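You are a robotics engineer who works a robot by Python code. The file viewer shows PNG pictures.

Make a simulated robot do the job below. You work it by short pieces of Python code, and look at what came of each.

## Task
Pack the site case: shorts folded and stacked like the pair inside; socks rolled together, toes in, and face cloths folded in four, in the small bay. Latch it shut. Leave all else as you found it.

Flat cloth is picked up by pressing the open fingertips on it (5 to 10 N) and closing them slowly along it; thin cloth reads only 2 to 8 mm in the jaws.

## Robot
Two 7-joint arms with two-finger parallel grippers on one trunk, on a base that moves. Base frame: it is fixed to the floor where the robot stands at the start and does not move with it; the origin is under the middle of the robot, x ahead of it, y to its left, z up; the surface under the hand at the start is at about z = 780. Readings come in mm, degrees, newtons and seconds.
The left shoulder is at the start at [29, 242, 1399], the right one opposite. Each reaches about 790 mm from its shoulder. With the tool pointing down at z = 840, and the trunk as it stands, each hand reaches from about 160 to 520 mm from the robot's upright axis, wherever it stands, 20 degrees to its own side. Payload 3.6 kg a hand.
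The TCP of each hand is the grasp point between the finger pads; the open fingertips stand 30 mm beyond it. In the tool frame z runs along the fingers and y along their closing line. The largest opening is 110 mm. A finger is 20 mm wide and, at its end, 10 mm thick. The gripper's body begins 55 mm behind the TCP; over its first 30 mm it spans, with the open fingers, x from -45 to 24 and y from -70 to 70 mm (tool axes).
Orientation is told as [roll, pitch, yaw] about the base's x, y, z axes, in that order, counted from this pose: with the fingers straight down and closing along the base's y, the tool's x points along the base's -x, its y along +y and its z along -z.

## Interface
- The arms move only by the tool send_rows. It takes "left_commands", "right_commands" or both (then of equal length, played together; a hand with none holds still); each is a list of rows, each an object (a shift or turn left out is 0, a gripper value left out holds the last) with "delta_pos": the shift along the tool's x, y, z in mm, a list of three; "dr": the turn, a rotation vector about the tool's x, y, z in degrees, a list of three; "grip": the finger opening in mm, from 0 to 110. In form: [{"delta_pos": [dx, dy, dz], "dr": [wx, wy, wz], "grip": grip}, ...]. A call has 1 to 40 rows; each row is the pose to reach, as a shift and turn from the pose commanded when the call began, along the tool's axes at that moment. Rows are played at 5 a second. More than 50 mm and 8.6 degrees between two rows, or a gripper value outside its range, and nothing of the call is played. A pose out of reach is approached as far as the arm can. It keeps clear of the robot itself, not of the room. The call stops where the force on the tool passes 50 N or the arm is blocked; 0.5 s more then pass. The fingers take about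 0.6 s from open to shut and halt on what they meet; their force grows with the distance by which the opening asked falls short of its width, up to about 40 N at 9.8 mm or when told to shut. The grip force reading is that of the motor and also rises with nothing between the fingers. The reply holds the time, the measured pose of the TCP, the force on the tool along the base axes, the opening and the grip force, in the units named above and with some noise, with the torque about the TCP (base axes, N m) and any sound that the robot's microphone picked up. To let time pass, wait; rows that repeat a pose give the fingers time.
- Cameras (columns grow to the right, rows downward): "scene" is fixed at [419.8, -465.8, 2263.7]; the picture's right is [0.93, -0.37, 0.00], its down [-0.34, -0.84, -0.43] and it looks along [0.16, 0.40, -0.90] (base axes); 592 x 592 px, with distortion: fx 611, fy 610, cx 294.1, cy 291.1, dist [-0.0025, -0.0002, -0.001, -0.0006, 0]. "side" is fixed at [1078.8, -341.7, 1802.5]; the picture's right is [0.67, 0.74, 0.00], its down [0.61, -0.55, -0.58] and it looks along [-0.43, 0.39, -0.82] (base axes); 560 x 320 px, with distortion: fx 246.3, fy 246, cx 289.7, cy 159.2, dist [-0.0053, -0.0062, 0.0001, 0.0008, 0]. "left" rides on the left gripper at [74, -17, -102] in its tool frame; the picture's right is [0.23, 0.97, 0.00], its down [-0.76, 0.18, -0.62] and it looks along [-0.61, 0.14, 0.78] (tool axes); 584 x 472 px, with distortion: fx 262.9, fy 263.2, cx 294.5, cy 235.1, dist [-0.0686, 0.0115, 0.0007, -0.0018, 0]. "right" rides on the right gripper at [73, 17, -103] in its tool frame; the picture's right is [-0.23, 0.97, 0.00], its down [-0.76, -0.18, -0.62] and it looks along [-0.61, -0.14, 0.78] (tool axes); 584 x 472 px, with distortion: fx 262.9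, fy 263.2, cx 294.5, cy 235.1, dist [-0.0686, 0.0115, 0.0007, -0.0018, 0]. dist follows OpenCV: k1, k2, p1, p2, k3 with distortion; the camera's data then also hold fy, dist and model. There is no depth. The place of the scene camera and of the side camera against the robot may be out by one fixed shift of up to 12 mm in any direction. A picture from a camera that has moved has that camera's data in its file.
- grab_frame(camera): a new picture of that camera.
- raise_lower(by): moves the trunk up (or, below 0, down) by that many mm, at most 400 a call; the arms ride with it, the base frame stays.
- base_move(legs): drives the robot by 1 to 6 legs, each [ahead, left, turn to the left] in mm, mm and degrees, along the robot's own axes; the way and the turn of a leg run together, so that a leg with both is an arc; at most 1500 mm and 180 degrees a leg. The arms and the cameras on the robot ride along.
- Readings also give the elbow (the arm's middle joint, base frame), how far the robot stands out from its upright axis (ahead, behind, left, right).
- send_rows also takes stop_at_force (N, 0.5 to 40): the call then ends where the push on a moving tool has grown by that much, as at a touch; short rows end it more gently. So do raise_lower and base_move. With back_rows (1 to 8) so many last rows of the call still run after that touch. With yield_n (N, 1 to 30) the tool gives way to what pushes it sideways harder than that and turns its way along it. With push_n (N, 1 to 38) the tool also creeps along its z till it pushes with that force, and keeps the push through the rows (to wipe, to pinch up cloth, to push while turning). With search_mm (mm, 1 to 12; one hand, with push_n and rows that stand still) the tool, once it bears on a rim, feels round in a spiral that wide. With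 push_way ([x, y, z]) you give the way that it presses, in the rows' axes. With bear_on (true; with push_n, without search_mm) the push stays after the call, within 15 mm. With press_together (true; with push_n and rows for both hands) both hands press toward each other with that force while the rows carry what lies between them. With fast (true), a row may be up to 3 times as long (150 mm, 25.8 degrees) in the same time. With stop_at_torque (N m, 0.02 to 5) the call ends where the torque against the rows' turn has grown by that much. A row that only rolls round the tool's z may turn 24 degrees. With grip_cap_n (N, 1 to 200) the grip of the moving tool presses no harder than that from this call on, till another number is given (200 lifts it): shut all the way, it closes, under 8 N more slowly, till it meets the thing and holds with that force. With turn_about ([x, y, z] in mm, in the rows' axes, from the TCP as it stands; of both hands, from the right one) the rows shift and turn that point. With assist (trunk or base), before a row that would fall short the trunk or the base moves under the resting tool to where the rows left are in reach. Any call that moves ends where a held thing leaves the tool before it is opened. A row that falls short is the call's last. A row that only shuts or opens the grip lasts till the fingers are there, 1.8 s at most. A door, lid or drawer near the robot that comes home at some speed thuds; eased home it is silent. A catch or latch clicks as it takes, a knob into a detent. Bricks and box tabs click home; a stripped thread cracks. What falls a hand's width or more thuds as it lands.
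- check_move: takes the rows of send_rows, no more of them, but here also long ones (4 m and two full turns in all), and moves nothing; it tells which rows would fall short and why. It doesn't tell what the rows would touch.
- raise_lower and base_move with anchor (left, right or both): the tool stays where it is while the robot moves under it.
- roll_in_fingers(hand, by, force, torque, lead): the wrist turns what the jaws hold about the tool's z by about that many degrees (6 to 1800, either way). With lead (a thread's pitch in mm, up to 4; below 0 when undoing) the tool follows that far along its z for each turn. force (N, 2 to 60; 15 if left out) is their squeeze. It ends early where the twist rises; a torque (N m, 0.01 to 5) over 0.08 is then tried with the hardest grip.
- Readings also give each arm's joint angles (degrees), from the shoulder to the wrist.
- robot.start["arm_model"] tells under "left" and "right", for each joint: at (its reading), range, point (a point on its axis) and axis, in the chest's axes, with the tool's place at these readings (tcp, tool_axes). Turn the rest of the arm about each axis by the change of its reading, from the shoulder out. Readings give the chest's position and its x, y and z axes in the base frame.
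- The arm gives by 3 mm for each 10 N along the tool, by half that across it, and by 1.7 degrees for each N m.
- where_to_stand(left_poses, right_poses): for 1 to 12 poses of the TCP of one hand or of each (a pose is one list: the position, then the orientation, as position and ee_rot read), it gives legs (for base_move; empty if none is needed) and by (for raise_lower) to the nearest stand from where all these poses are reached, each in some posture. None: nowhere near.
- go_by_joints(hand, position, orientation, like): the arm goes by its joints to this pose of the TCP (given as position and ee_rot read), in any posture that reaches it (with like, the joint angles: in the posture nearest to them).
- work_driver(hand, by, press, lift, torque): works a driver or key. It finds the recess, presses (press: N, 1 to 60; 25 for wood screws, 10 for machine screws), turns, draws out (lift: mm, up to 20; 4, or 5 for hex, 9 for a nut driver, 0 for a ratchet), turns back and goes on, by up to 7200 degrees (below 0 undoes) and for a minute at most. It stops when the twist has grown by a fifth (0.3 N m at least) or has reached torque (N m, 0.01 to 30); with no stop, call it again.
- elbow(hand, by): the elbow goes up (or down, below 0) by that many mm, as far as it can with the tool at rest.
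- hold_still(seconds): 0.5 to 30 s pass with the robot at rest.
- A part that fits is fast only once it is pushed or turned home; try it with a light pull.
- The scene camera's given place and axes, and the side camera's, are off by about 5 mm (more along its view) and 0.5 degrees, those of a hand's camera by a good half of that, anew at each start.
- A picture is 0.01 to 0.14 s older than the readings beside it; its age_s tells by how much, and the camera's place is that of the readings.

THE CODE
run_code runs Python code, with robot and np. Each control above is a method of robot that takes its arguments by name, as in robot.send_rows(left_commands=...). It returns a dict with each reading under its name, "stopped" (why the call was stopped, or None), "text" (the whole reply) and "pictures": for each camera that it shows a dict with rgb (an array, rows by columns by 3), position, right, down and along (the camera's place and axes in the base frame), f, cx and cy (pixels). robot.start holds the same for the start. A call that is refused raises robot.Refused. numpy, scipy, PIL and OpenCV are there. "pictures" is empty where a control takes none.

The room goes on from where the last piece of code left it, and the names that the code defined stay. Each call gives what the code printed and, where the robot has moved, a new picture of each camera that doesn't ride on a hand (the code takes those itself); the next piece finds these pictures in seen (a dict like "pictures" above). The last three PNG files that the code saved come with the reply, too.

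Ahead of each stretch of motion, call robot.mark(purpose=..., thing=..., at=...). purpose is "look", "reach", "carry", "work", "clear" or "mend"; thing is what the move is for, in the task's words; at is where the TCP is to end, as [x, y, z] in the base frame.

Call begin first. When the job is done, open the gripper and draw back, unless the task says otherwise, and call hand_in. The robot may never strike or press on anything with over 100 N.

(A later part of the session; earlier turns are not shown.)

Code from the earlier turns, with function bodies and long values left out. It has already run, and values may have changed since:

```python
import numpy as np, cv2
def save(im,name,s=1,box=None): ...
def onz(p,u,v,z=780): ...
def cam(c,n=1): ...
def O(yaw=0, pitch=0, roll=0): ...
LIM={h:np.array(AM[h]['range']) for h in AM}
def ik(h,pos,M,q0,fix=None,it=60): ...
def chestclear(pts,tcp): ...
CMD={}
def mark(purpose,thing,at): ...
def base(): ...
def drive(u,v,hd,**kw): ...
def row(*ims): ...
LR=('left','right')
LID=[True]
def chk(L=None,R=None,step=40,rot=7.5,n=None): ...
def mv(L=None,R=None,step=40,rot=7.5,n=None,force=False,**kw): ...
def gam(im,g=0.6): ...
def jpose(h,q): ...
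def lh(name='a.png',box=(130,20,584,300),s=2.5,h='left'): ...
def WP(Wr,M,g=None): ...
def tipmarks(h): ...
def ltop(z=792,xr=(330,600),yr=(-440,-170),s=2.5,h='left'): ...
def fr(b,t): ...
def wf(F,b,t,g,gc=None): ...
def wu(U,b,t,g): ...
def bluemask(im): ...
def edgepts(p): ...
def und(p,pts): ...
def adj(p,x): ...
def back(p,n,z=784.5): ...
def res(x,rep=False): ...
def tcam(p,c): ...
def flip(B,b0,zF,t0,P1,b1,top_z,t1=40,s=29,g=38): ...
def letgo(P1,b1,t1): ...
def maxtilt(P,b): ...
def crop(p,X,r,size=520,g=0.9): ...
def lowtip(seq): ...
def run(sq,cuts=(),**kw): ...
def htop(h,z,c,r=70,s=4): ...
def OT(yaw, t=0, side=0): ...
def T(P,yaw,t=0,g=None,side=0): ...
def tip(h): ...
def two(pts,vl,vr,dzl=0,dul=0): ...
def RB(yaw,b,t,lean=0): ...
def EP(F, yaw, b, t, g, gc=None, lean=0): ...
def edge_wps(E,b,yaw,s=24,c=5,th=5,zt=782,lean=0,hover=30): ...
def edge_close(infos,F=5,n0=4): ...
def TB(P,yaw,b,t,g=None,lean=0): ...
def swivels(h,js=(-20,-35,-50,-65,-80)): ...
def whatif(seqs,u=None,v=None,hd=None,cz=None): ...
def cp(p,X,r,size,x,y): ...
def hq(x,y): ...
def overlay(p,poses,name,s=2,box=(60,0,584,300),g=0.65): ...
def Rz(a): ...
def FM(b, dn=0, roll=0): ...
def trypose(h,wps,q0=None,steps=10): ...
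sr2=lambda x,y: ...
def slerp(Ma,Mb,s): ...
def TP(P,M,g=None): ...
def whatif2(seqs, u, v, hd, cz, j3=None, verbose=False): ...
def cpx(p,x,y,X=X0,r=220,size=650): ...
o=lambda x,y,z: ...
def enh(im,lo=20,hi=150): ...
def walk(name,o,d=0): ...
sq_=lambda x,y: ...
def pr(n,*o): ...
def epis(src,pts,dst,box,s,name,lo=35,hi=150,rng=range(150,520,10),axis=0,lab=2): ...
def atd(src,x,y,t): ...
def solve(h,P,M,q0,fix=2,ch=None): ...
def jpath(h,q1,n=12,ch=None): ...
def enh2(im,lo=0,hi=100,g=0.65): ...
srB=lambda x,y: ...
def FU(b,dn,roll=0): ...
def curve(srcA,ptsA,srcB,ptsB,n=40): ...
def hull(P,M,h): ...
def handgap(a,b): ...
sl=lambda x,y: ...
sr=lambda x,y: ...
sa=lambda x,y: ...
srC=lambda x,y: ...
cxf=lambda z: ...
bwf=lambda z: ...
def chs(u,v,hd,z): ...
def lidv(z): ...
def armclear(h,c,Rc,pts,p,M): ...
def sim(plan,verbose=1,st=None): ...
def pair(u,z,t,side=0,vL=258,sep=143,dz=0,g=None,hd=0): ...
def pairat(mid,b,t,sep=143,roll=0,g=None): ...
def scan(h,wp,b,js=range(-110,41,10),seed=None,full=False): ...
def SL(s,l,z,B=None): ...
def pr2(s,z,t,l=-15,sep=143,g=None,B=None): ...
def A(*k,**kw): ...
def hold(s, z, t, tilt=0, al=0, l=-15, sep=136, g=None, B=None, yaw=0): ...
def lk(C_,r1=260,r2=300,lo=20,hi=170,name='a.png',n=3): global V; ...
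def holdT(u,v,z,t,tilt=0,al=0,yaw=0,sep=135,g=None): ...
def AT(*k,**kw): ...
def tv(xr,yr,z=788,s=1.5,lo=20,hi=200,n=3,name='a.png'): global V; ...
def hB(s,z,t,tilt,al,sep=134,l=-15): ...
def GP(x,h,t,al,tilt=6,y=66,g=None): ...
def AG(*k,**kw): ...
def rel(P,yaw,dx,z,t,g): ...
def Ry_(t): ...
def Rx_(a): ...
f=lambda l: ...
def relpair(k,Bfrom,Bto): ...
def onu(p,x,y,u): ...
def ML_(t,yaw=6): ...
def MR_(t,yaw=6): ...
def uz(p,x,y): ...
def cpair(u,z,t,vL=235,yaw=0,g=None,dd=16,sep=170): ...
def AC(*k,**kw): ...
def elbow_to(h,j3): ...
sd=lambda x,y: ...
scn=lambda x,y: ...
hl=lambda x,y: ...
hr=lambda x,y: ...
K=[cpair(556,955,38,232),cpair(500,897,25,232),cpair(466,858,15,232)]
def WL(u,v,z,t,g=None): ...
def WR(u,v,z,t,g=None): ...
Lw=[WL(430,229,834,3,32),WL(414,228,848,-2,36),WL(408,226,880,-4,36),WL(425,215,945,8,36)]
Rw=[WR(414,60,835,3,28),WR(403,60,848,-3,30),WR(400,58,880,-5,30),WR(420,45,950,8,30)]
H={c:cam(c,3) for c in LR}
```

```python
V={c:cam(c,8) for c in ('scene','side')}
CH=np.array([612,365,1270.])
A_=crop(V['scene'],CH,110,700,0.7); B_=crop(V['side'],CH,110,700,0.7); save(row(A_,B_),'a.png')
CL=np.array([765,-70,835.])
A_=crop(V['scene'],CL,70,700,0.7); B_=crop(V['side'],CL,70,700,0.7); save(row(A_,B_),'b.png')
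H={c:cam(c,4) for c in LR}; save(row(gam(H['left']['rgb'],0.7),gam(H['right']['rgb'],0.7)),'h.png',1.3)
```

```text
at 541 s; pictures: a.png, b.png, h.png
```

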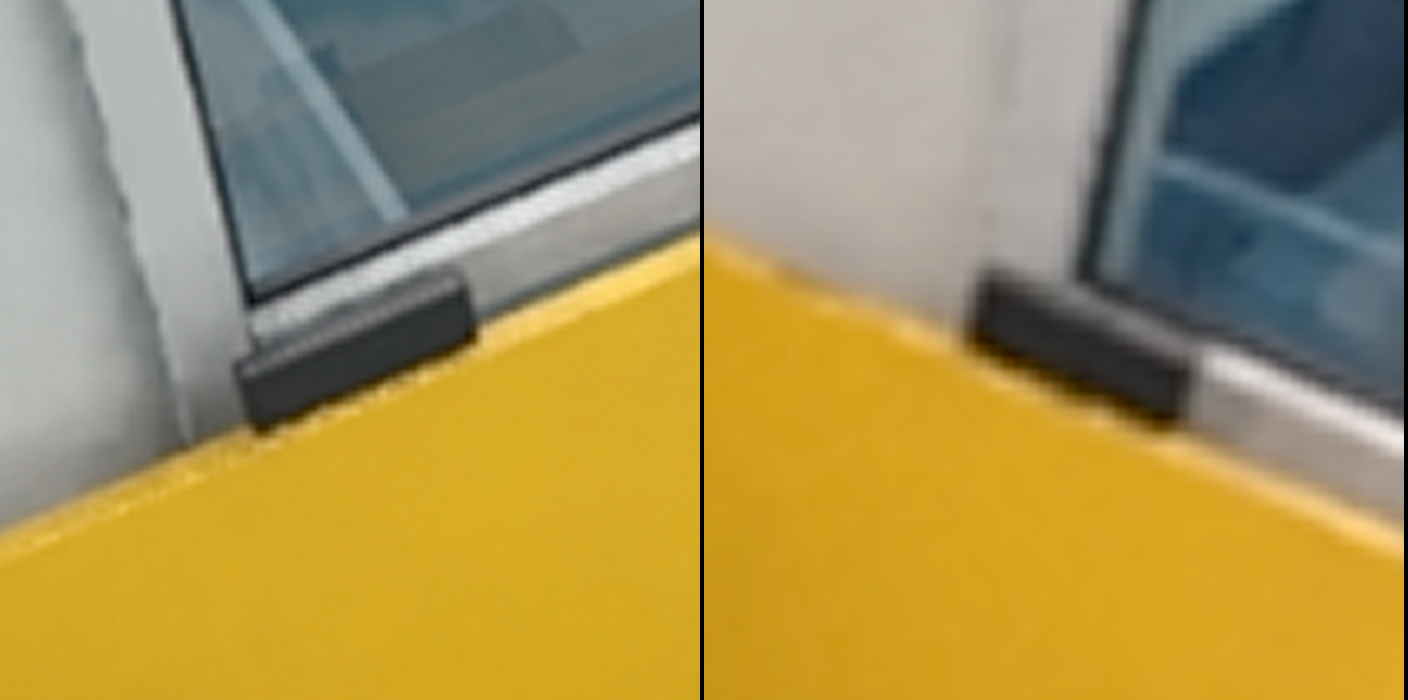

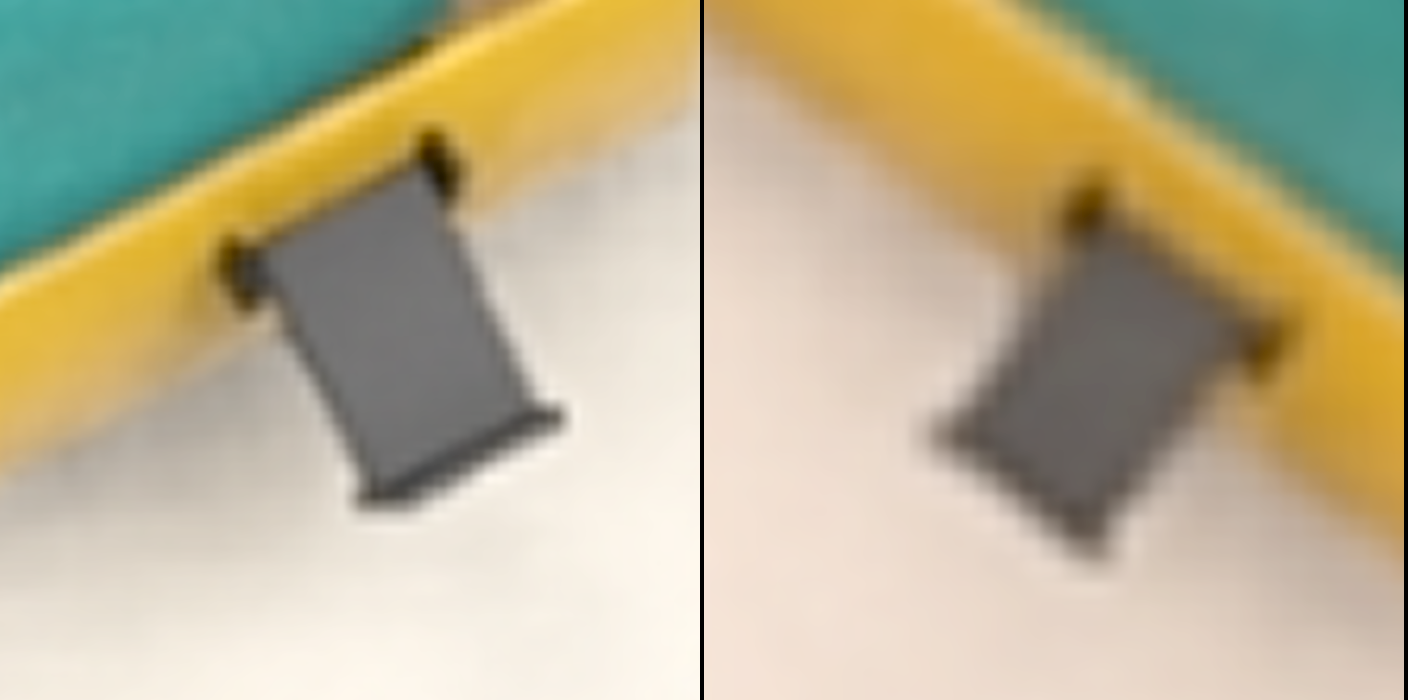

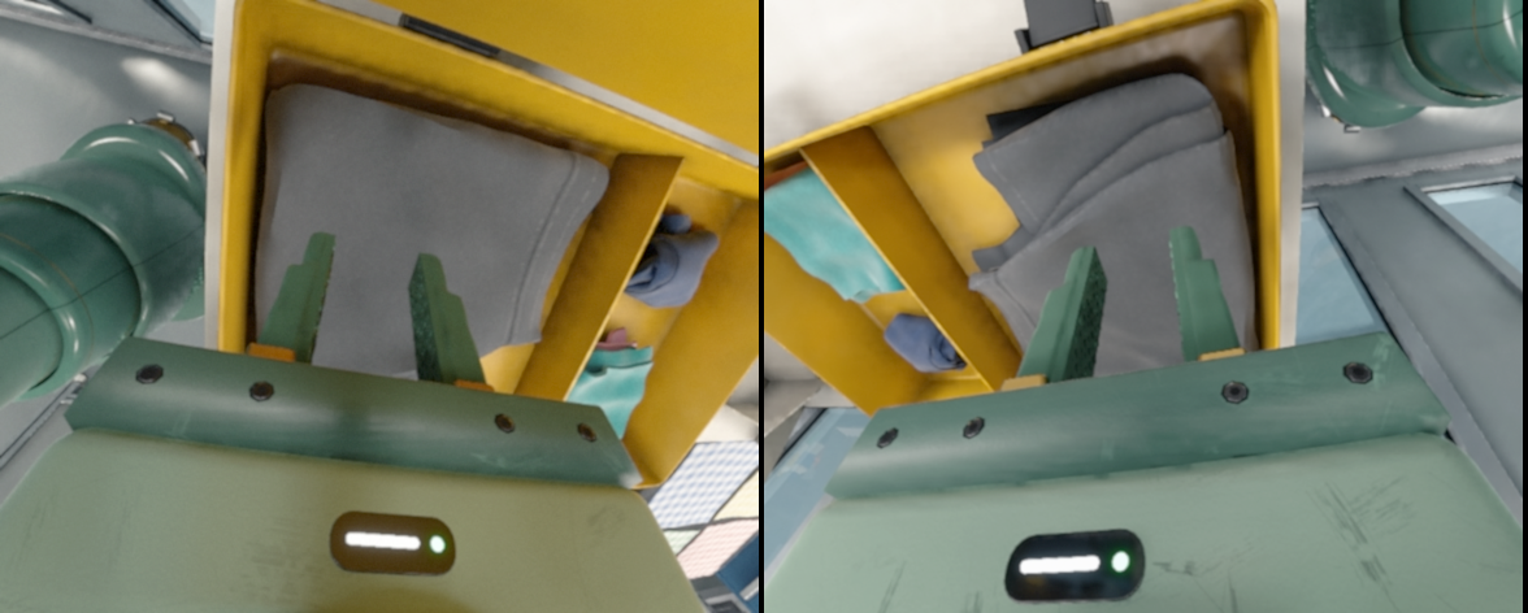

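```python
s1_=lambda x,y: cp(V['scene'],CH,110,700,x,y); d1_=lambda x,y: cp(V['side'],CH,110,700,x-700,y)
pr('tab root near',s1_(255,437),d1_(970,338)); pr('tab root far',s1_(482,338),d1_(1180,432))
pr('tab top near',s1_(238,378),d1_(978,285)); pr('tab top far',s1_(467,281),d1_(1192,372))
pr('tab topback far',s1_(458,266),d1_(1200,352))
pr('window inner corner',s1_(252,303),d1_(1083,277))
pr('frame bottom',s1_(258,345),d1_(1075,305))
s2_=lambda x,y: cp(V['scene'],CL,70,700,x,y); d2_=lambda x,y: cp(V['side'],CL,70,700,x-700,y)
pr('lug near',s2_(238,272),d2_(1083,212)); pr('lug far',s2_(440,168),d2_(1268,348))
pr('end near',s2_(375,497),d2_(965,435)); pr('end far',s2_(545,418),d2_(1090,535))
A_=crop(V['scene'],[615,340,1075],330,800,0.8); B_=crop(V['side'],[615,340,1075],330,800,0.8); save(row(A_,B_),'a.png')
```

```text
tab root near [ 576.  366. 1258.] [[-0.0, -2.5], [-1.0, 0.9]]
tab root far [ 656.  366. 1258.] [[0.1, -2.0], [-0.8, 0.7]]
tab top near [ 576.  370. 1276.] [[0.0, -1.0], [-0.4, 0.4]]
tab top far [ 655.  369. 1278.] [[0.0, -1.0], [-0.4, 0.4]]
tab topback far [ 654.  373. 1282.] [[0.0, -1.2], [-0.5, 0.4]]
window inner corner [ 595.  402. 1271.] [[0.0, -1.7], [-0.7, 0.6]]
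frame bottom [ 593.  399. 1260.] [[0.0, -3.1], [-1.3, 1.1]]
lug near [751. -46. 846.] [[-0.0, -0.1], [-0.0, 0.0]]
lug far [798. -47. 847.] [[-0.0, -0.2], [-0.1, 0.1]]
end near [757. -92. 821.] [[-0.2, -0.7], [-0.3, 0.3]]
end far [792. -97. 832.] [[-0.3, -0.8], [-0.3, 0.3]]
at 541 s; pictures: a.png
```

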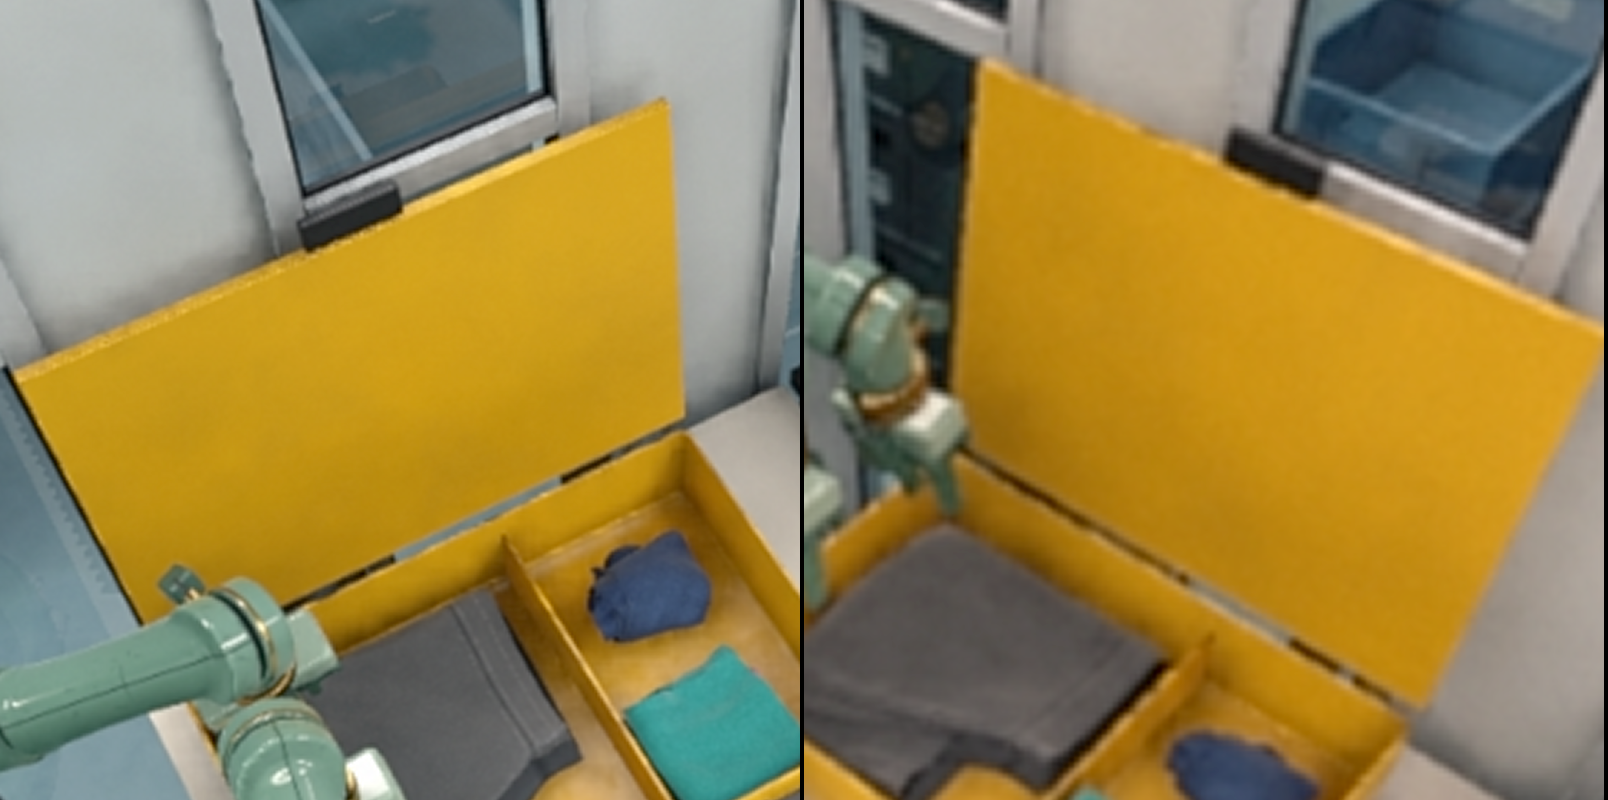

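```python
pts_={'far bottom':[878,314,895],'far top':[878,364,1257],'near top':[352,364,1257],'front far rim':[876,-40,885]}
ims=[]
for k_,X in pts_.items():
    ims.append(np.vstack([crop(V['scene'],X,40,400,0.8),crop(V['side'],X,40,400,0.8)]))
save(row(*ims),'a.png')
```

```text
at 541 s; pictures: a.png
```

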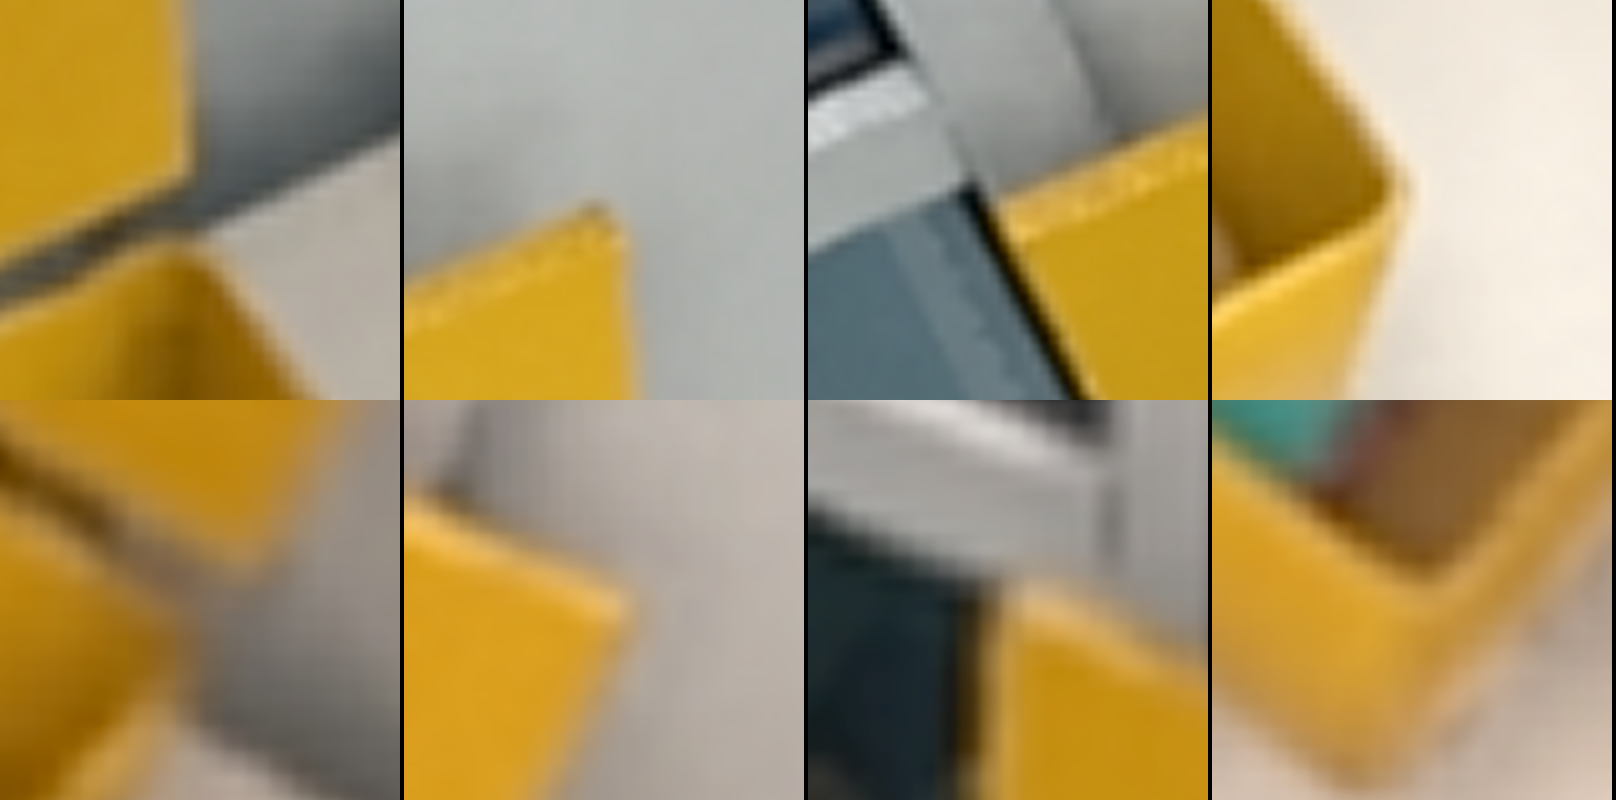

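```python
def two_(k,i,a,b):
    X=pts_[k]; return pr(k,cp(V['scene'],X,40,400,a[0]-404*i,a[1]),cp(V['side'],X,40,400,b[0]-404*i,b[1]-400))
two_('far bottom',0,(193,178),(250,585)); two_('far bottom',0,(198,228),(195,625))
two_('far top',1,(630,235),(628,625)); two_('far top',1,(605,198),(640,595))
two_('near top',2,(1012,245),(985,610)); two_('near top',2,(992,207),(1005,575))
two_('front far rim',3,(1417,197),(1425,630))
L_=H['left']
for x,y in [(402,20),(497,57)]: print('hinge bar',onz(L_,x/1.3,y/1.3,888).round())
for x,y in [(500,72),(757,165)]: print('rim back',onz(L_,x/1.3,y/1.3,885).round())
for x,y in [(500,50),(757,150)]: print('lid bottom',[onz(L_,x/1.3,y/1.3,z).round() for z in (895,902)])
for x,y in [(237,10),(218,340)]: print('near wall rim outer',onz(L_,x/1.3,y/1.3,885).round())
R_=H['right']
for x,y in [(770,150),(1000,57),(1270,2),(1278,340)]: print('R rim outer',onz(R_,(x-764)/1.3,y/1.3,885).round())
```

```text
far bottom [880. 323. 895.] [[-0.0, -0.6], [-0.3, 0.2]]
far bottom [876. 314. 889.] [[0.0, -0.0], [0.0, 0.0]]
far top [ 881.  361. 1255.] [[0.2, -1.3], [-0.7, 0.5]]
far top [ 880.  368. 1257.] [[0.1, -1.0], [-0.5, 0.4]]
near top [ 349.  355. 1258.] [[-0.0, -0.7], [-0.2, 0.2]]
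near top [ 349.  362. 1263.] [[-0.0, -0.6], [-0.2, 0.2]]
front far rim [878. -38. 879.] [[0.2, 0.8], [0.4, -0.3]]
hinge bar [425. 316. 888.]
hinge bar [480. 315. 888.]
rim back [485. 309. 885.]
rim back [721. 315. 885.]
lid bottom [array([477., 316., 895.]), array([474., 314., 902.])]
lid bottom [array([696., 321., 895.]), array([685., 318., 902.])]
near wall rim outer [349. 301. 885.]
near wall rim outer [346. 121. 885.]
R rim outer [668. -41. 885.]
R rim outer [482. -44. 885.]
R rim outer [354. -35. 885.]
R rim outer [352. 169. 885.]
at 541 s; pictures: none, as the robot has not moved
```

```python
HV,HZ=323.,888.
def lidf(th):
    a=np.radians(th); return np.array([0,-np.cos(a),np.sin(a)]),np.array([0,np.sin(a),np.cos(a)])
def LP(th,u,r,n,psi,beta,g=None,side=1):
    er,en=lidf(th); eu=np.array([1.,0,0]); ps,be=np.radians([psi,beta])
    z=np.cos(be)*(np.cos(ps)*eu-np.sin(ps)*er)+np.sin(be)*en
    x=side*(np.sin(ps)*eu+np.cos(ps)*er); y=np.cross(z,x)
    return TP(np.array([u,HV,HZ])+r*er+n*en,np.stack([x,y,z],1),g)
SEQ=[(96,335,290,-22,20,33),(96,372,285,-2,20,33),(80,378,300,0,30,15),(62,385,335,0,42,0),(45,430,342,0,48,0),(28,520,342,0,50,0),(14,600,348,0,50,-5),(6,620,372,0,50,-10),(0,620,374,-3,50,-12)]
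LID[0]=False
def runarm(h,wps,b,q0,verbose=False):
    c,Rc=chs(*b); q=np.array(q0,float); p,M=wps[0][:2]; q,e,pts=ik(h,Rc.T@(p-c),Rc.T@M,q,it=150)
    worst=e; cc=1e3; lim=1e3; ev=[]; q2=1e3; qs=[q.copy()]
    for a,b_ in zip(wps[:-1],wps[1:]):
        for s in np.linspace(0,1,5)[1:]:
            p=a[0]+(b_[0]-a[0])*s; M=slerp(a[1],b_[1],s); q,e,pts=ik(h,Rc.T@(p-c),Rc.T@M,q,it=25)
            worst=max(worst,e); cc=min(cc,chestclear(pts,None)); lim=min(lim,np.min(np.minimum(q-LIM[h][:,0],LIM[h][:,1]-q))); ev.append((c+Rc@pts[3])[1]); q2=min(q2,q[1])
        qs.append(q.copy())
        if verbose: print('   ',(p+30*M[:,2]).round(),'wr',(c+Rc@pts[5]).round(),'elb',(c+Rc@pts[3]).round(),q.round().astype(int).tolist(),round(e))
    return dict(err=round(worst),cc=round(cc),lim=round(lim),ev=(round(min(ev)),round(max(ev))),q2=round(q2),q0=qs[0].round().astype(int).tolist(),q1=qs[-1].round().astype(int).tolist())
W_=[LP(*k) for k in SEQ]
for b in [(-80,-150,30,1300),(-60,-100,35,1300),(-30,-80,40,1300),(-100,-30,25,1300),(-60,-20,30,1300),(0,-100,50,1300),(-120,20,15,1300)]:
    print('R',b,runarm('right',W_,b,[70,-5,-40,60,120,90,0]))
for b in [(-50,-150,0,1300),(0,-200,-10,1300),(0,-250,0,1300),(40,-250,-10,1250)]:
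    print('L',b,runarm('left',W_,b,[50,10,-30,100,60,-90,-90]))
```

```text
R (-80, -150, 30, 1300) {'err': 89, 'cc': 48, 'lim': 0, 'ev': (-421, -71), 'q2': -23, 'q0': [83, -23, -85, 53, 160, 92, 61], 'q1': [29, 25, -30, 56, 160, -15, 150]}
R (-60, -100, 35, 1300) {'err': 67, 'cc': 8, 'lim': 0, 'ev': (-421, -27), 'q2': -23, 'q0': [50, -23, -52, 81, 114, 103, 26], 'q1': [12, 35, -20, 71, 164, -13, 148]}
R (-30, -80, 40, 1300) {'err': 18, 'cc': -19, 'lim': 0, 'ev': (-420, -8), 'q2': -23, 'q0': [46, -18, -54, 93, 104, 116, 18], 'q1': [-4, 36, -7, 83, 164, -12, 146]}
R (-100, -30, 25, 1300) {'err': 129, 'cc': -22, 'lim': 0, 'ev': (-146, -17), 'q2': -23, 'q0': [44, -21, -52, 90, 120, 98, 20], 'q1': [60, -4, 111, 47, 164, 89, -63]}
R (-60, -20, 30, 1300) {'err': 135, 'cc': -32, 'lim': 0, 'ev': (-159, -3), 'q2': -23, 'q0': [42, -18, -55, 100, 111, 110, 15], 'q1': [56, -9, 109, 68, 164, 106, -67]}
R (0, -100, 50, 1300) {'err': 67, 'cc': -23, 'lim': 0, 'ev': (-419, 8), 'q2': -23, 'q0': [46, -15, -52, 96, 94, 126, 13], 'q1': [-21, 29, 9, 93, 164, -10, 141]}
R (-120, 20, 15, 1300) {'err': 117, 'cc': -18, 'lim': 0, 'ev': (-232, -11), 'q2': -23, 'q0': [41, -23, -53, 92, 127, 92, 17], 'q1': [61, 4, 117, 22, 157, 75, -59]}
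L (-50, -150, 0, 1300) {'err': 616, 'cc': 133, 'lim': 0, 'ev': (241, 404), 'q2': 58, 'q0': [-30, 57, 35, 144, 38, -97, -94], 'q1': [-66, 147, 44, 80, 111, -143, -39]}
L (0, -200, -10, 1300) {'err': 450, 'cc': 119, 'lim': 0, 'ev': (136, 342), 'q2': 25, 'q0': [-48, 22, 72, 144, 50, -72, -129], 'q1': [-66, 147, 37, 85, 102, -133, -47]}
L (0, -250, 0, 1300) {'err': 499, 'cc': 133, 'lim': 0, 'ev': (145, 304), 'q2': 37, 'q0': [-31, 36, 59, 140, 52, -76, -135], 'q1': [-66, 147, 39, 87, 98, -136, -46]}
L (40, -250, -10, 1250) {'err': 321, 'cc': 121, 'lim': 0, 'ev': (85, 290), 'q2': 24, 'q0': [-15, 23, 94, 144, 88, -107, -149], 'q1': [-66, 147, 36, 96, 103, -140, -45]}
at 541 s; pictures: none, as the robot has not moved
```

```python
SEQ=[(96,585,415,-60,62,48),(96,612,378,-10,62,48),(82,612,376,-4,62,38),(60,612,366,2,60,18),(45,612,362,3,58,5),(25,612,362,3,56,-5),(8,612,368,3,56,-10),(0,612,378,-3,56,-14)]
W_=[LP(*k) for k in SEQ]
for w in W_: print((w[0]+30*w[1][:,2]).round(),w[1][:,2].round(2),w[1][:,1].round(2))
for b in [(110,-90,30,1300),(120,-60,25,1300),(130,-120,35,1300),(100,-20,20,1300),(140,-60,30,1300),(120,-80,40,1300)]:
    for q0 in ([90,-5,-50,60,150,90,80],[100,0,-80,60,140,90,80]):
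        print('R',b,runarm('right',W_,b,q0))
```

```text
[ 585.  307. 1307.] [ 0.31  0.68 -0.67] [ 0.35 -0.73 -0.58]
[ 612.  353. 1265.] [ 0.31  0.68 -0.67] [ 0.35 -0.73 -0.58]
[ 612.  267. 1260.] [ 0.37  0.71 -0.6 ] [ 0.29 -0.7  -0.65]
[ 612.  142. 1206.] [ 0.48  0.68 -0.56] [ 0.15 -0.69 -0.71]
[ 612.   69. 1146.] [ 0.53  0.66 -0.54] [ 0.05 -0.65 -0.76]
[ 612.   -4. 1044.] [ 0.56  0.71 -0.43] [-0.05 -0.49 -0.87]
[612. -41. 942.] [ 0.55  0.78 -0.29] [-0.1  -0.28 -0.96]
[612. -55. 885.] [ 0.54  0.8  -0.24] [-0.14 -0.2  -0.97]
R (110, -90, 30, 1300) {'err': 277, 'cc': -54, 'lim': 0, 'ev': (-235, -23), 'q2': -23, 'q0': [78, -18, -26, 71, 164, 114, 24], 'q1': [72, -21, 143, 101, 127, 139, -115]}
R (110, -90, 30, 1300) {'err': 277, 'cc': -54, 'lim': 0, 'ev': (-235, -23), 'q2': -23, 'q0': [78, -18, -26, 71, 164, 114, 24], 'q1': [72, -21, 143, 101, 127, 139, -115]}
R (120, -60, 25, 1300) {'err': 261, 'cc': -54, 'lim': 0, 'ev': (-227, -22), 'q2': -23, 'q0': [77, -20, -27, 75, 164, 117, 22], 'q1': [70, -23, 139, 101, 125, 141, -116]}
R (120, -60, 25, 1300) {'err': 261, 'cc': -54, 'lim': 0, 'ev': (-227, -22), 'q2': -23, 'q0': [77, -20, -27, 75, 164, 117, 22], 'q1': [70, -23, 139, 101, 125, 141, -116]}
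R (130, -120, 35, 1300) {'err': 50, 'cc': 54, 'lim': 0, 'ev': (-469, -27), 'q2': -22, 'q0': [79, -15, -29, 72, 164, 115, 29], 'q1': [-17, 30, -15, 105, 164, 1, 127]}
R (130, -120, 35, 1300) {'err': 50, 'cc': 54, 'lim': 0, 'ev': (-469, -27), 'q2': -22, 'q0': [79, -15, -29, 72, 164, 115, 29], 'q1': [-17, 30, -15, 105, 164, 1, 127]}
R (100, -20, 20, 1300) {'err': 193, 'cc': -37, 'lim': 0, 'ev': (-182, -13), 'q2': -23, 'q0': [75, -21, -24, 76, 164, 118, 16], 'q1': [40, -23, 92, 98, 163, 130, -74]}
R (100, -20, 20, 1300) {'err': 193, 'cc': -37, 'lim': 0, 'ev': (-182, -13), 'q2': -23, 'q0': [75, -21, -24, 76, 164, 118, 16], 'q1': [40, -23, 92, 98, 163, 130, -74]}
R (140, -60, 30, 1300) {'err': 264, 'cc': -58, 'lim': 0, 'ev': (-249, -7), 'q2': -23, 'q0': [76, -13, -32, 84, 164, 124, 26], 'q1': [68, -21, 142, 106, 116, 156, -129]}
R (140, -60, 30, 1300) {'err': 264, 'cc': -58, 'lim': 0, 'ev': (-249, -7), 'q2': -23, 'q0': [76, -13, -32, 84, 164, 124, 26], 'q1': [68, -21, 142, 106, 116, 156, -129]}
R (120, -80, 40, 1300) {'err': 128, 'cc': 18, 'lim': 0, 'ev': (-461, -4), 'q2': -8, 'q0': [76, -1, -31, 89, 164, 127, 27], 'q1': [-28, 30, -3, 107, 164, -7, 133]}
R (120, -80, 40, 1300) {'err': 128, 'cc': 18, 'lim': 0, 'ev': (-461, -4), 'q2': -8, 'q0': [76, -1, -31, 89, 164, 127, 27], 'q1': [-28, 30, -3, 107, 164, -7, 133]}
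at 541 s; pictures: none, as the robot has not moved
```

```python
SEQ=[(96,585,412,-55,58,48),(96,608,378,-10,58,48),(80,608,376,-4,55,38),(60,608,366,2,50,20),(40,608,362,3,46,0),(20,608,362,3,44,-15),(0,608,378,-3,44,-22)]
W_=[LP(*k) for k in SEQ]
for w in W_: print((w[0]+30*w[1][:,2]).round(),w[1][:,2].round(2),w[1][:,1].round(2))
def armclear(h,c,Rc,pts,p,M,_old=armclear):
    W_,lid,case=_old(h,c,Rc,pts,p,M); return W_,(lid if LID[0] else 999),case
for b3 in [(110,-130,35),(90,-100,45),(110,-160,45),(60,-120,35)]:
  for cz in (1300,1400):
    s=''
    for w in W_:
        r_=[x[0] for x in scan('right',w,b3+(cz,),js=range(-120,21,10),seed=[70,0,-50,80,150,90,70])]; s+=' | '+f(r_)
    print(b3,cz,s)
```

```text
[ 585.  311. 1303.] [ 0.35  0.68 -0.64] [ 0.39 -0.73 -0.56]
[ 608.  353. 1265.] [ 0.35  0.68 -0.64] [ 0.39 -0.73 -0.56]
[ 608.  254. 1258.] [ 0.45  0.72 -0.53] [ 0.35 -0.69 -0.63]
[ 608.  142. 1206.] [ 0.6   0.66 -0.45] [ 0.22 -0.68 -0.7 ]
[ 608.   48. 1123.] [ 0.69  0.55 -0.46] [ 0.   -0.64 -0.77]
[ 608.  -16. 1015.] [ 0.69  0.54 -0.47] [-0.19 -0.5  -0.85]
[608. -55. 885.] [ 0.67  0.64 -0.37] [-0.27 -0.26 -0.93]
(110, -130, 35) 1300  | - | - | -30..-20 | -50..-30 | -90..-20 | -120..-10 | -50..-20
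(110, -130, 35) 1400  | - | - | -30..-30 | -60..-30 | -120..-20 | -120..-10 | -
(90, -100, 45) 1300  | -20..-10 | -20..-10 | -20..-10 | -30..-10 | - | -120..0 | -10..0
(90, -100, 45) 1400  | -20..-10 | -10..-10 | -20..-10 | -50..-10 | -120..-10 | -110..-10 | -
(110, -160, 45) 1300  | -20..-20 | -20..-20 | -30..-10 | -50..-20 | -100..-20 | -120..-10 | -40..-10
(110, -160, 45) 1400  | -20..-20 | - | -30..-20 | -70..-20 | -120..-20 | -120..-10 | 0..0
(60, -120, 35) 1300  | - | - | -20..-20 | -30..-20 | -50..-10 | -120..-10 | -40..-20
(60, -120, 35) 1400  | - | - | - | -30..-20 | -120..-10 | -110..-20 | -
at 541 s; pictures: none, as the robot has not moved
```

```python
SEQ=[(96,580,410,-55,46,44),(96,603,378,-10,46,44),(80,605,376,-4,45,34),(60,607,366,2,44,14),(40,608,362,3,42,-4),(20,608,362,3,42,-18),(0,608,378,-3,42,-26)]
W_=[LP(*k) for k in SEQ]
for w in W_: print((w[0]+30*w[1][:,2]).round(),w[1][:,2].round(2),w[1][:,1].round(2))
for b in [(110,-150,45,1300),(110,-120,40,1300),(130,-150,40,1280)]:
    s=''
    for w in W_:
        r_=[x[0] for x in scan('right',w,b,js=range(-120,21,10),seed=[70,0,-50,80,150,90,70])]; s+=' | '+f(r_)
    print(b,s)
    print(runarm('right',W_,b,[75,0,-30,70,150,110,30],verbose=True))
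```

```text
[ 580.  311. 1302.] [ 0.5   0.64 -0.59] [ 0.48 -0.77 -0.42]
[ 603.  353. 1265.] [ 0.5   0.64 -0.59] [ 0.48 -0.77 -0.42]
[ 605.  254. 1258.] [ 0.59  0.65 -0.48] [ 0.4  -0.75 -0.53]
[ 607.  142. 1206.] [ 0.7   0.55 -0.46] [ 0.17 -0.76 -0.63]
[ 608.   48. 1123.] [ 0.74  0.47 -0.48] [-0.05 -0.68 -0.73]
[ 608.  -16. 1015.] [ 0.71  0.49 -0.51] [-0.23 -0.52 -0.82]
[608. -55. 885.] [ 0.67  0.6  -0.44] [-0.33 -0.29 -0.9 ]
(110, -150, 45, 1300)  | -40..-20 | -30..-30 | -50..-20 | -70..-20 | -110..-20 | -120..-10 | -50..-10
    [ 603.  353. 1265.] wr [ 493.  213. 1394.] elb [ 468.  -25. 1231.] [76, -12, -30, 63, 154, 99, 28] 0
    [ 605.  254. 1258.] wr [ 476.  110. 1363.] elb [ 506.  -88. 1155.] [62, 2, -34, 99, 144, 114, 32] 0
    [ 607.  142. 1206.] wr [ 454.   21. 1308.] elb [ 523. -168. 1100.] [49, 15, -37, 122, 129, 131, 39] 0
    [ 608.   48. 1123.] wr [ 445.  -55. 1229.] elb [ 485. -269. 1038.] [26, 23, -32, 136, 124, 125, 57] 0
    [ 608.  -16. 1015.] wr [ 453. -124. 1126.] elb [ 407. -389. 1017.] [-3, 28, -20, 137, 139, 88, 91] 0
    [608. -55. 885.] wr [ 461. -187.  981.] elb [ 329. -441. 1025.] [-21, 23, -10, 117, 146, 36, 127] 0
{'err': 0, 'cc': 81, 'lim': 6, 'ev': (-441, -25), 'q2': -12, 'q0': [77, -6, -34, 78, 152, 115, 25], 'q1': [-21, 23, -10, 117, 146, 36, 127]}
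(110, -120, 40, 1300)  | -40..-30 | -30..-30 | -40..-20 | -70..-30 | -100..-20 | -120..-10 | -50..-10
    [ 603.  353. 1265.] wr [ 493.  213. 1394.] elb [ 465.  -20. 1224.] [75, -14, -31, 67, 155, 100, 27] 0
    [ 605.  254. 1258.] wr [ 476.  110. 1363.] elb [ 499.  -85. 1150.] [61, 0, -35, 100, 145, 114, 30] 0
    [ 607.  142. 1206.] wr [ 454.   21. 1308.] elb [ 510. -165. 1094.] [48, 12, -37, 124, 131, 129, 38] 0
    [ 608.   48. 1123.] wr [ 445.  -55. 1229.] elb [ 461. -265. 1030.] [25, 20, -31, 137, 127, 121, 54] 0
    [ 608.  -16. 1015.] wr [ 453. -124. 1126.] elb [ 370. -377. 1011.] [-4, 25, -18, 137, 144, 83, 85] 0
    [608. -55. 885.] wr [ 461. -187.  981.] elb [ 296. -421. 1021.] [-21, 21, -8, 116, 158, 32, 114] 0
{'err': 0, 'cc': 74, 'lim': 5, 'ev': (-421, -20), 'q2': -14, 'q0': [76, -9, -35, 80, 153, 117, 23], 'q1': [-21, 21, -8, 116, 158, 32, 114]}
(130, -150, 40, 1280)  | -40..-40 | - | -50..-30 | -70..-30 | -100..-30 | -120..-20 | -80..-10
    [ 603.  353. 1265.] wr [ 493.  213. 1394.] elb [ 466.  -28. 1236.] [81, -20, -30, 57, 154, 97, 29] 0
    [ 605.  254. 1258.] wr [ 476.  110. 1363.] elb [ 511.  -86. 1154.] [66, -5, -37, 95, 143, 116, 32] 0
    [ 607.  142. 1206.] wr [ 454.   21. 1308.] elb [ 538. -162. 1100.] [56, 9, -42, 120, 127, 136, 38] 0
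    [ 608.   48. 1123.] wr [ 445.  -55. 1229.] elb [ 511. -257. 1032.] [36, 19, -40, 136, 119, 134, 53] 0
    [ 608.  -16. 1015.] wr [ 453. -124. 1126.] elb [ 435. -383.  997.] [7, 28, -30, 138, 135, 97, 88] 0
    [608. -55. 885.] wr [ 461. -187.  981.] elb [ 359. -457. 1008.] [-16, 29, -21, 121, 141, 45, 130] 0
{'err': 0, 'cc': 63, 'lim': 3, 'ev': (-457, -28), 'q2': -20, 'q0': [82, -14, -35, 72, 152, 115, 25], 'q1': [-16, 29, -21, 121, 141, 45, 130]}
at 541 s; pictures: none, as the robot has not moved
```

```python
LID[0]=True
BL=(110,-140,43); Bn=base()
M0_=LP(96,603,378,-10,46,44)[1]
hovR=TP([548,245,1300],M0_,46)
hR=relpair((hovR,),BL,Bn)[0]
pk=TP(SL(305,140,880,np.array(Bn)),Rz(Bn[2]-15)@OT(-90,10),40)
Lw=[WL(340,205,960,10,38),pk]
Rw=[TP([470,85,1110],slerp(CMD['right'][1],hR[1],0.55),40),hR]
tot,s1=sim([('arms',Lw[0],Rw[0]),('arms',Lw[1],Rw[1]),('ride',)+BL+(None,)]+[('arms',None,w) for w in W_]); print(tot)
print(chk(Lw,Rw))
```

```text
arms l [340. 205. 960.] elb [  62.  153. 1010.] q [13, -16, -27, 114, 46, -164, -24] e 26 lid 132 cc -23 case 180
arms r [ 470.   85. 1110.] elb [ 434. -194. 1181.] q [69, 20, -67, 120, 147, 159, 72] e 0 lid 247 cc 106 case 193
arms l [236. 223. 880.] elb [-70. 228. 986.] q [-5, 6, -24, 129, 54, -139, -27] e 0 lid 129 cc -8 case 170
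arms r [ 553.  187. 1300.] elb [ 439. -132. 1252.] q [82, 9, -50, 100, 164, 127, 36] e 0 lid 224 cc 126 case 294
ride l [238. 170. 880.] elb [-51.  70. 986.] q [-5, 6, -24, 129, 54, -139, -27] e 0 lid 141 cc 42 case 167
ride r [ 548.  245. 1300.] elb [ 551.  -94. 1252.] q [82, 9, -50, 100, 164, 127, 36] e 0 lid 205 cc 126 case 318
arms r [ 580.  311. 1302.] elb [ 514.  -54. 1254.] q [82, -2, -44, 78, 164, 112, 34] e 0 lid 149 cc 105 case 315
arms r [ 603.  353. 1265.] elb [ 488.  -35. 1244.] q [79, -8, -40, 64, 164, 98, 35] e 0 lid 94 cc 90 case 307
arms r [ 605.  254. 1258.] elb [ 536. -106. 1180.] q [68, 8, -43, 99, 154, 113, 43] e 0 lid 134 cc 104 case 250
arms r [ 607.  142. 1206.] elb [ 560. -188. 1139.] q [58, 23, -47, 123, 139, 130, 53] e 0 lid 207 cc 122 case 239
arms r [ 608.   48. 1123.] elb [ 535. -288. 1082.] q [37, 34, -44, 137, 131, 127, 70] e 0 lid 294 cc 132 case 242
arms r [ 608.  -16. 1015.] elb [ 468. -405. 1056.] q [6, 42, -33, 137, 139, 92, 104] e 0 lid 358 cc 123 case 176
arms r [608. -55. 885.] elb [ 392. -460. 1051.] q [-15, 38, -25, 117, 134, 45, 148] e 0 lid 407 cc 129 case 90
{'err': 26, 'lid': 94, 'cc': -23, 'q2': -16, 'wall': 228, 'rw': -460, 'case': 90, 'lim': 0}
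  pred left 14 rows; elbow v 144.0 255.0 zmin 985.0 q [-5, 5, -22, 129, 53, -139, -29] err 9 []
  pred right 14 rows; elbow v -215.0 -132.0 zmin 1060.0 q [81, 8, -50, 99, 164, 127, 36] err 0 []
  check: left hand would fall short: row 4, 5, 6, 7, 8, 9, 10, 11, 12, 13, 14 (row 4: the arm would meet the robot's body; short by 7.0 mm and 0.0 degrees; another posture of the arm reaches the last pose; with assist the robot looks for a place from which the rows are in reach)
False
at 541 s; pictures: scene, side
```

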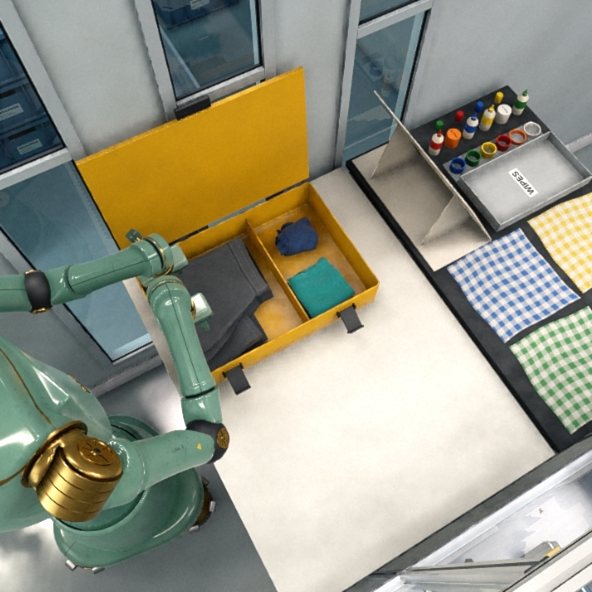

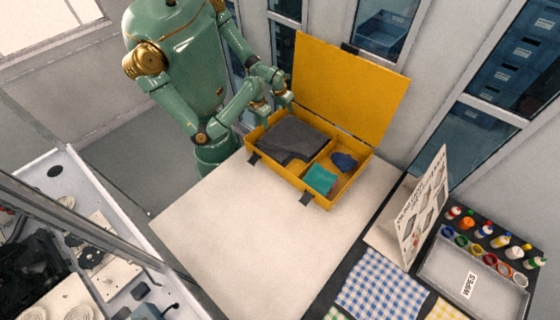

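```python
pk=TP([225,250,930],Rz(25)@OT(-90,22),40)
tot,s0=sim([('ride',)+BL+(None,)])
PRb,MRb=s0['P']['right']
Lw=[TP([330,235,955],Rz(22)@OT(-90,18,8),38),pk]
Rw=[TP([520,150,1130],slerp(MRb,M0_,0.7),40),hovR]
tot,s1=sim([('ride',)+BL+(None,),('arms',Lw[0],Rw[0]),('arms',Lw[1],Rw[1])]+[('arms',None,w) for w in W_]); print(tot)
```

```text
ride l [418. 228. 945.] elb [ 139.  176. 1052.] q [38, -2, -41, 91, 68, -152, -9] e 0 lid 107 cc 52 case 174
ride r [472.  66. 950.] elb [ 478. -205. 1048.] q [36, 14, -46, 111, 135, 163, 94] e 0 lid 240 cc 95 case 169
ride l [418. 228. 945.] elb [ 139.  176. 1052.] q [38, -2, -41, 91, 68, -152, -9] e 0 lid 107 cc 52 case 174
ride r [472.  66. 950.] elb [ 478. -205. 1048.] q [36, 14, -46, 111, 135, 163, 94] e 0 lid 240 cc 95 case 169
arms l [330. 235. 955.] elb [  29.  194. 1015.] q [23, 14, -36, 121, 70, -147, -13] e 0 lid 109 cc 63 case 178
arms r [ 520.  150. 1130.] elb [ 559. -151. 1168.] q [66, 18, -62, 119, 146, 149, 60] e 0 lid 232 cc 103 case 183
arms l [225. 250. 930.] elb [-122.  205. 1034.] q [2, 35, -23, 136, 64, -117, -27] e 0 lid 134 cc 113 case 201
arms r [ 548.  245. 1300.] elb [ 549.  -92. 1248.] q [81, 8, -49, 100, 163, 128, 35] e 0 lid 205 cc 125 case 267
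arms r [ 580.  311. 1302.] elb [ 514.  -54. 1254.] q [82, -2, -44, 78, 164, 112, 34] e 0 lid 149 cc 105 case 313
arms r [ 603.  353. 1265.] elb [ 488.  -35. 1244.] q [79, -8, -40, 64, 164, 98, 35] e 0 lid 94 cc 90 case 307
arms r [ 605.  254. 1258.] elb [ 536. -106. 1180.] q [68, 8, -43, 99, 154, 113, 43] e 0 lid 134 cc 104 case 250
arms r [ 607.  142. 1206.] elb [ 560. -188. 1139.] q [58, 23, -47, 123, 139, 130, 53] e 0 lid 207 cc 122 case 239
arms r [ 608.   48. 1123.] elb [ 535. -288. 1082.] q [37, 34, -44, 137, 131, 127, 70] e 0 lid 294 cc 132 case 242
arms r [ 608.  -16. 1015.] elb [ 468. -405. 1056.] q [6, 42, -33, 137, 139, 92, 104] e 0 lid 358 cc 123 case 176
arms r [608. -55. 885.] elb [ 392. -460. 1051.] q [-15, 38, -25, 117, 134, 45, 148] e 0 lid 407 cc 129 case 90
{'err': 0, 'lid': 94, 'cc': 52, 'q2': -8, 'wall': 254, 'rw': -460, 'case': 90, 'lim': 0}
at 541 s; pictures: none, as the robot has not moved
```

```python
mark('reach','site case',hovR[0])
r=drive(*BL)
LID[0]=False
r=mv(Lw,Rw,step=34)
H={c:cam(c,4) for c in LR}; save(gam(H['right']['rgb'],0.8),'h.png',2)
print(tip('right').round())
```

```text
stops so far : 1
base [ 109.  -142.3   42.1] chest [ 129. -127. 1299.]
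L [419.2 215.6 974.6] ypr [-68. -14.   8.] F [ 0.2 -0.7 -0.1] gap 36.1 gf 0.0 elb [ 141.  173. 1052.] q [38, -2, -40, 91, 68, -152, -9]
R [469.7  61.6 978.9] ypr [110.   0.  -8.] F [ 0.4 -0.5  0.3] gap 31.2 gf 0.1 elb [ 473. -210. 1047.] q [36, 14, -46, 110, 135, 162, 94]
  pred left 16 rows; elbow v 174.0 200.0 zmin 1014.0 q [1, 34, -20, 136, 64, -117, -29] err 0 []
  pred right 16 rows; elbow v -206.0 -94.0 zmin 1057.0 q [81, 6, -49, 98, 162, 127, 34] err 0 []
   stops so far : 1
L [214.1 245.9 957.7] ypr [-65.   0.  22.] F [-0.2 -0.3 -0.5] gap 39.1 gf 0.2 elb [-121.  196. 1031.] q [1, 34, -20, 136, 64, -117, -29]
R [ 530.8  226.5 1317.6] ypr [-174.  -44.  -36.] F [ 1.  -2.2 -0.2] gap 46.0 gf 0.0 elb [ 510.  -72. 1212.] q [74, -1, -39, 98, 146, 134, 19]
[ 546.  246. 1300.]
at 547 s; pictures: scene, side, h.png
```

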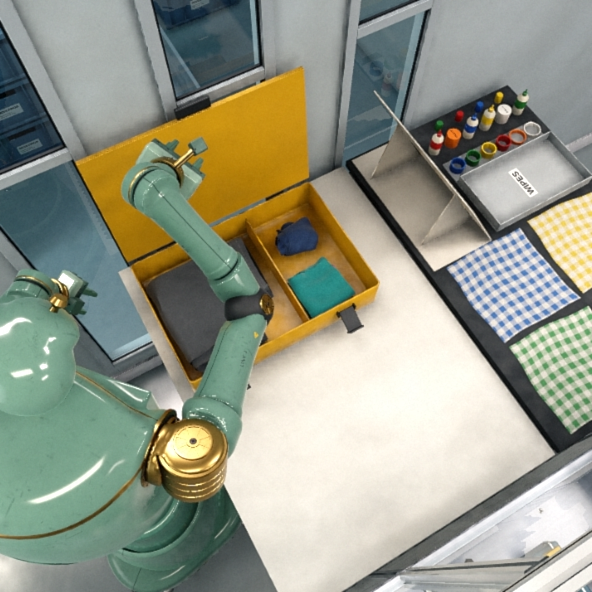

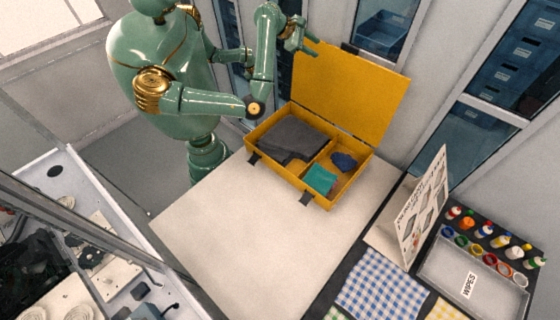

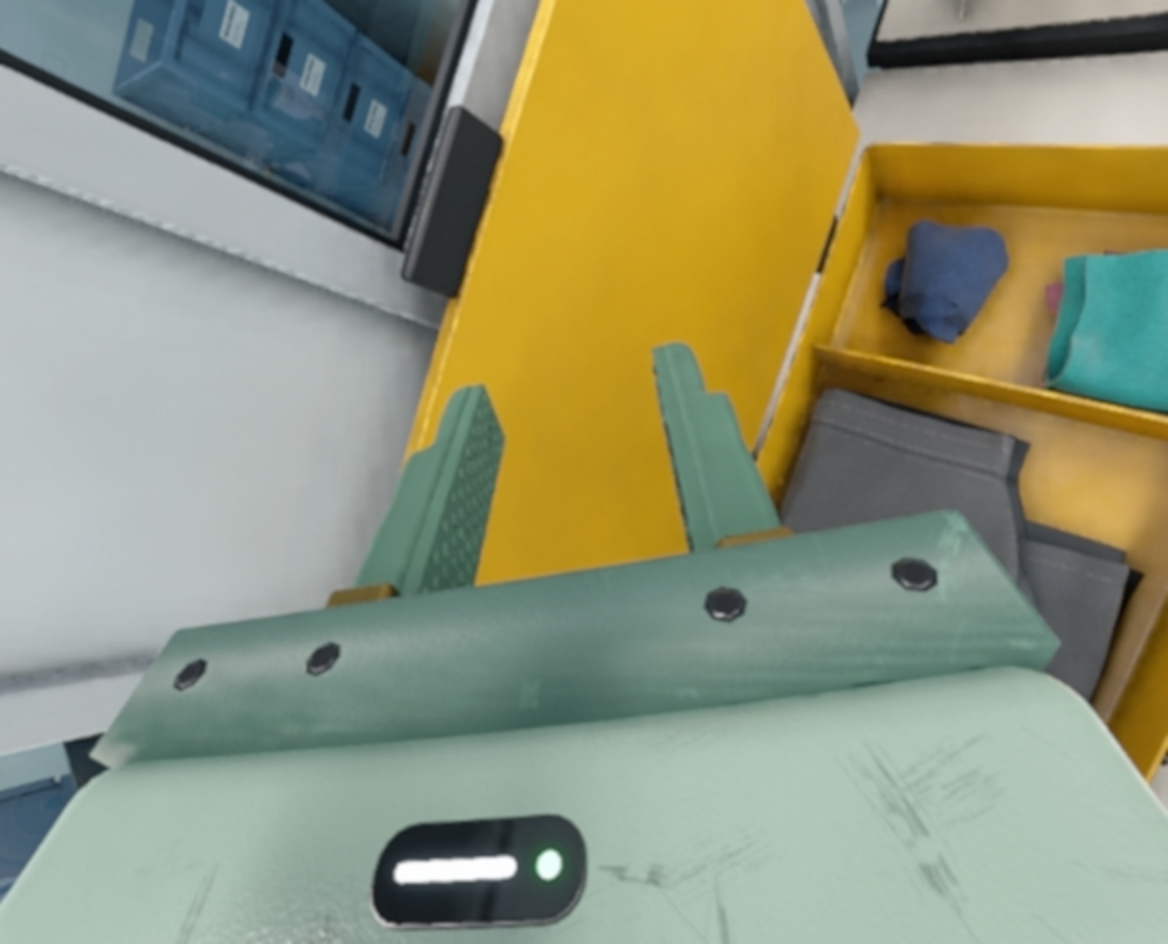

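```python
Ra=H['right']
r=mv(R=[TP([590,318,1296],M0_,46)],step=25)
Rb_=cam('right',4); save(gam(Rb_['rgb'],0.8),'h.png',2); print(tip('right').round(),Ra['position'].round(),Rb_['position'].round())
```

```text
pred right 4 rows; elbow v -62.0 -35.0 zmin 1212.0 q [76, -12, -29, 73, 150, 110, 22] err 0 []
   stops so far : 1
R [ 573.2  299.5 1313.4] ypr [-174.  -44.  -36.] F [ 1.1 -2.4 -0.3] gap 46.0 gf 0.1 elb [ 461.  -31. 1226.] q [75, -14, -27, 73, 147, 111, 19]
[ 588.  319. 1296.] [ 542.  152. 1422.] [ 585.  225. 1418.]
at 549 s; pictures: scene, side, h.png
```

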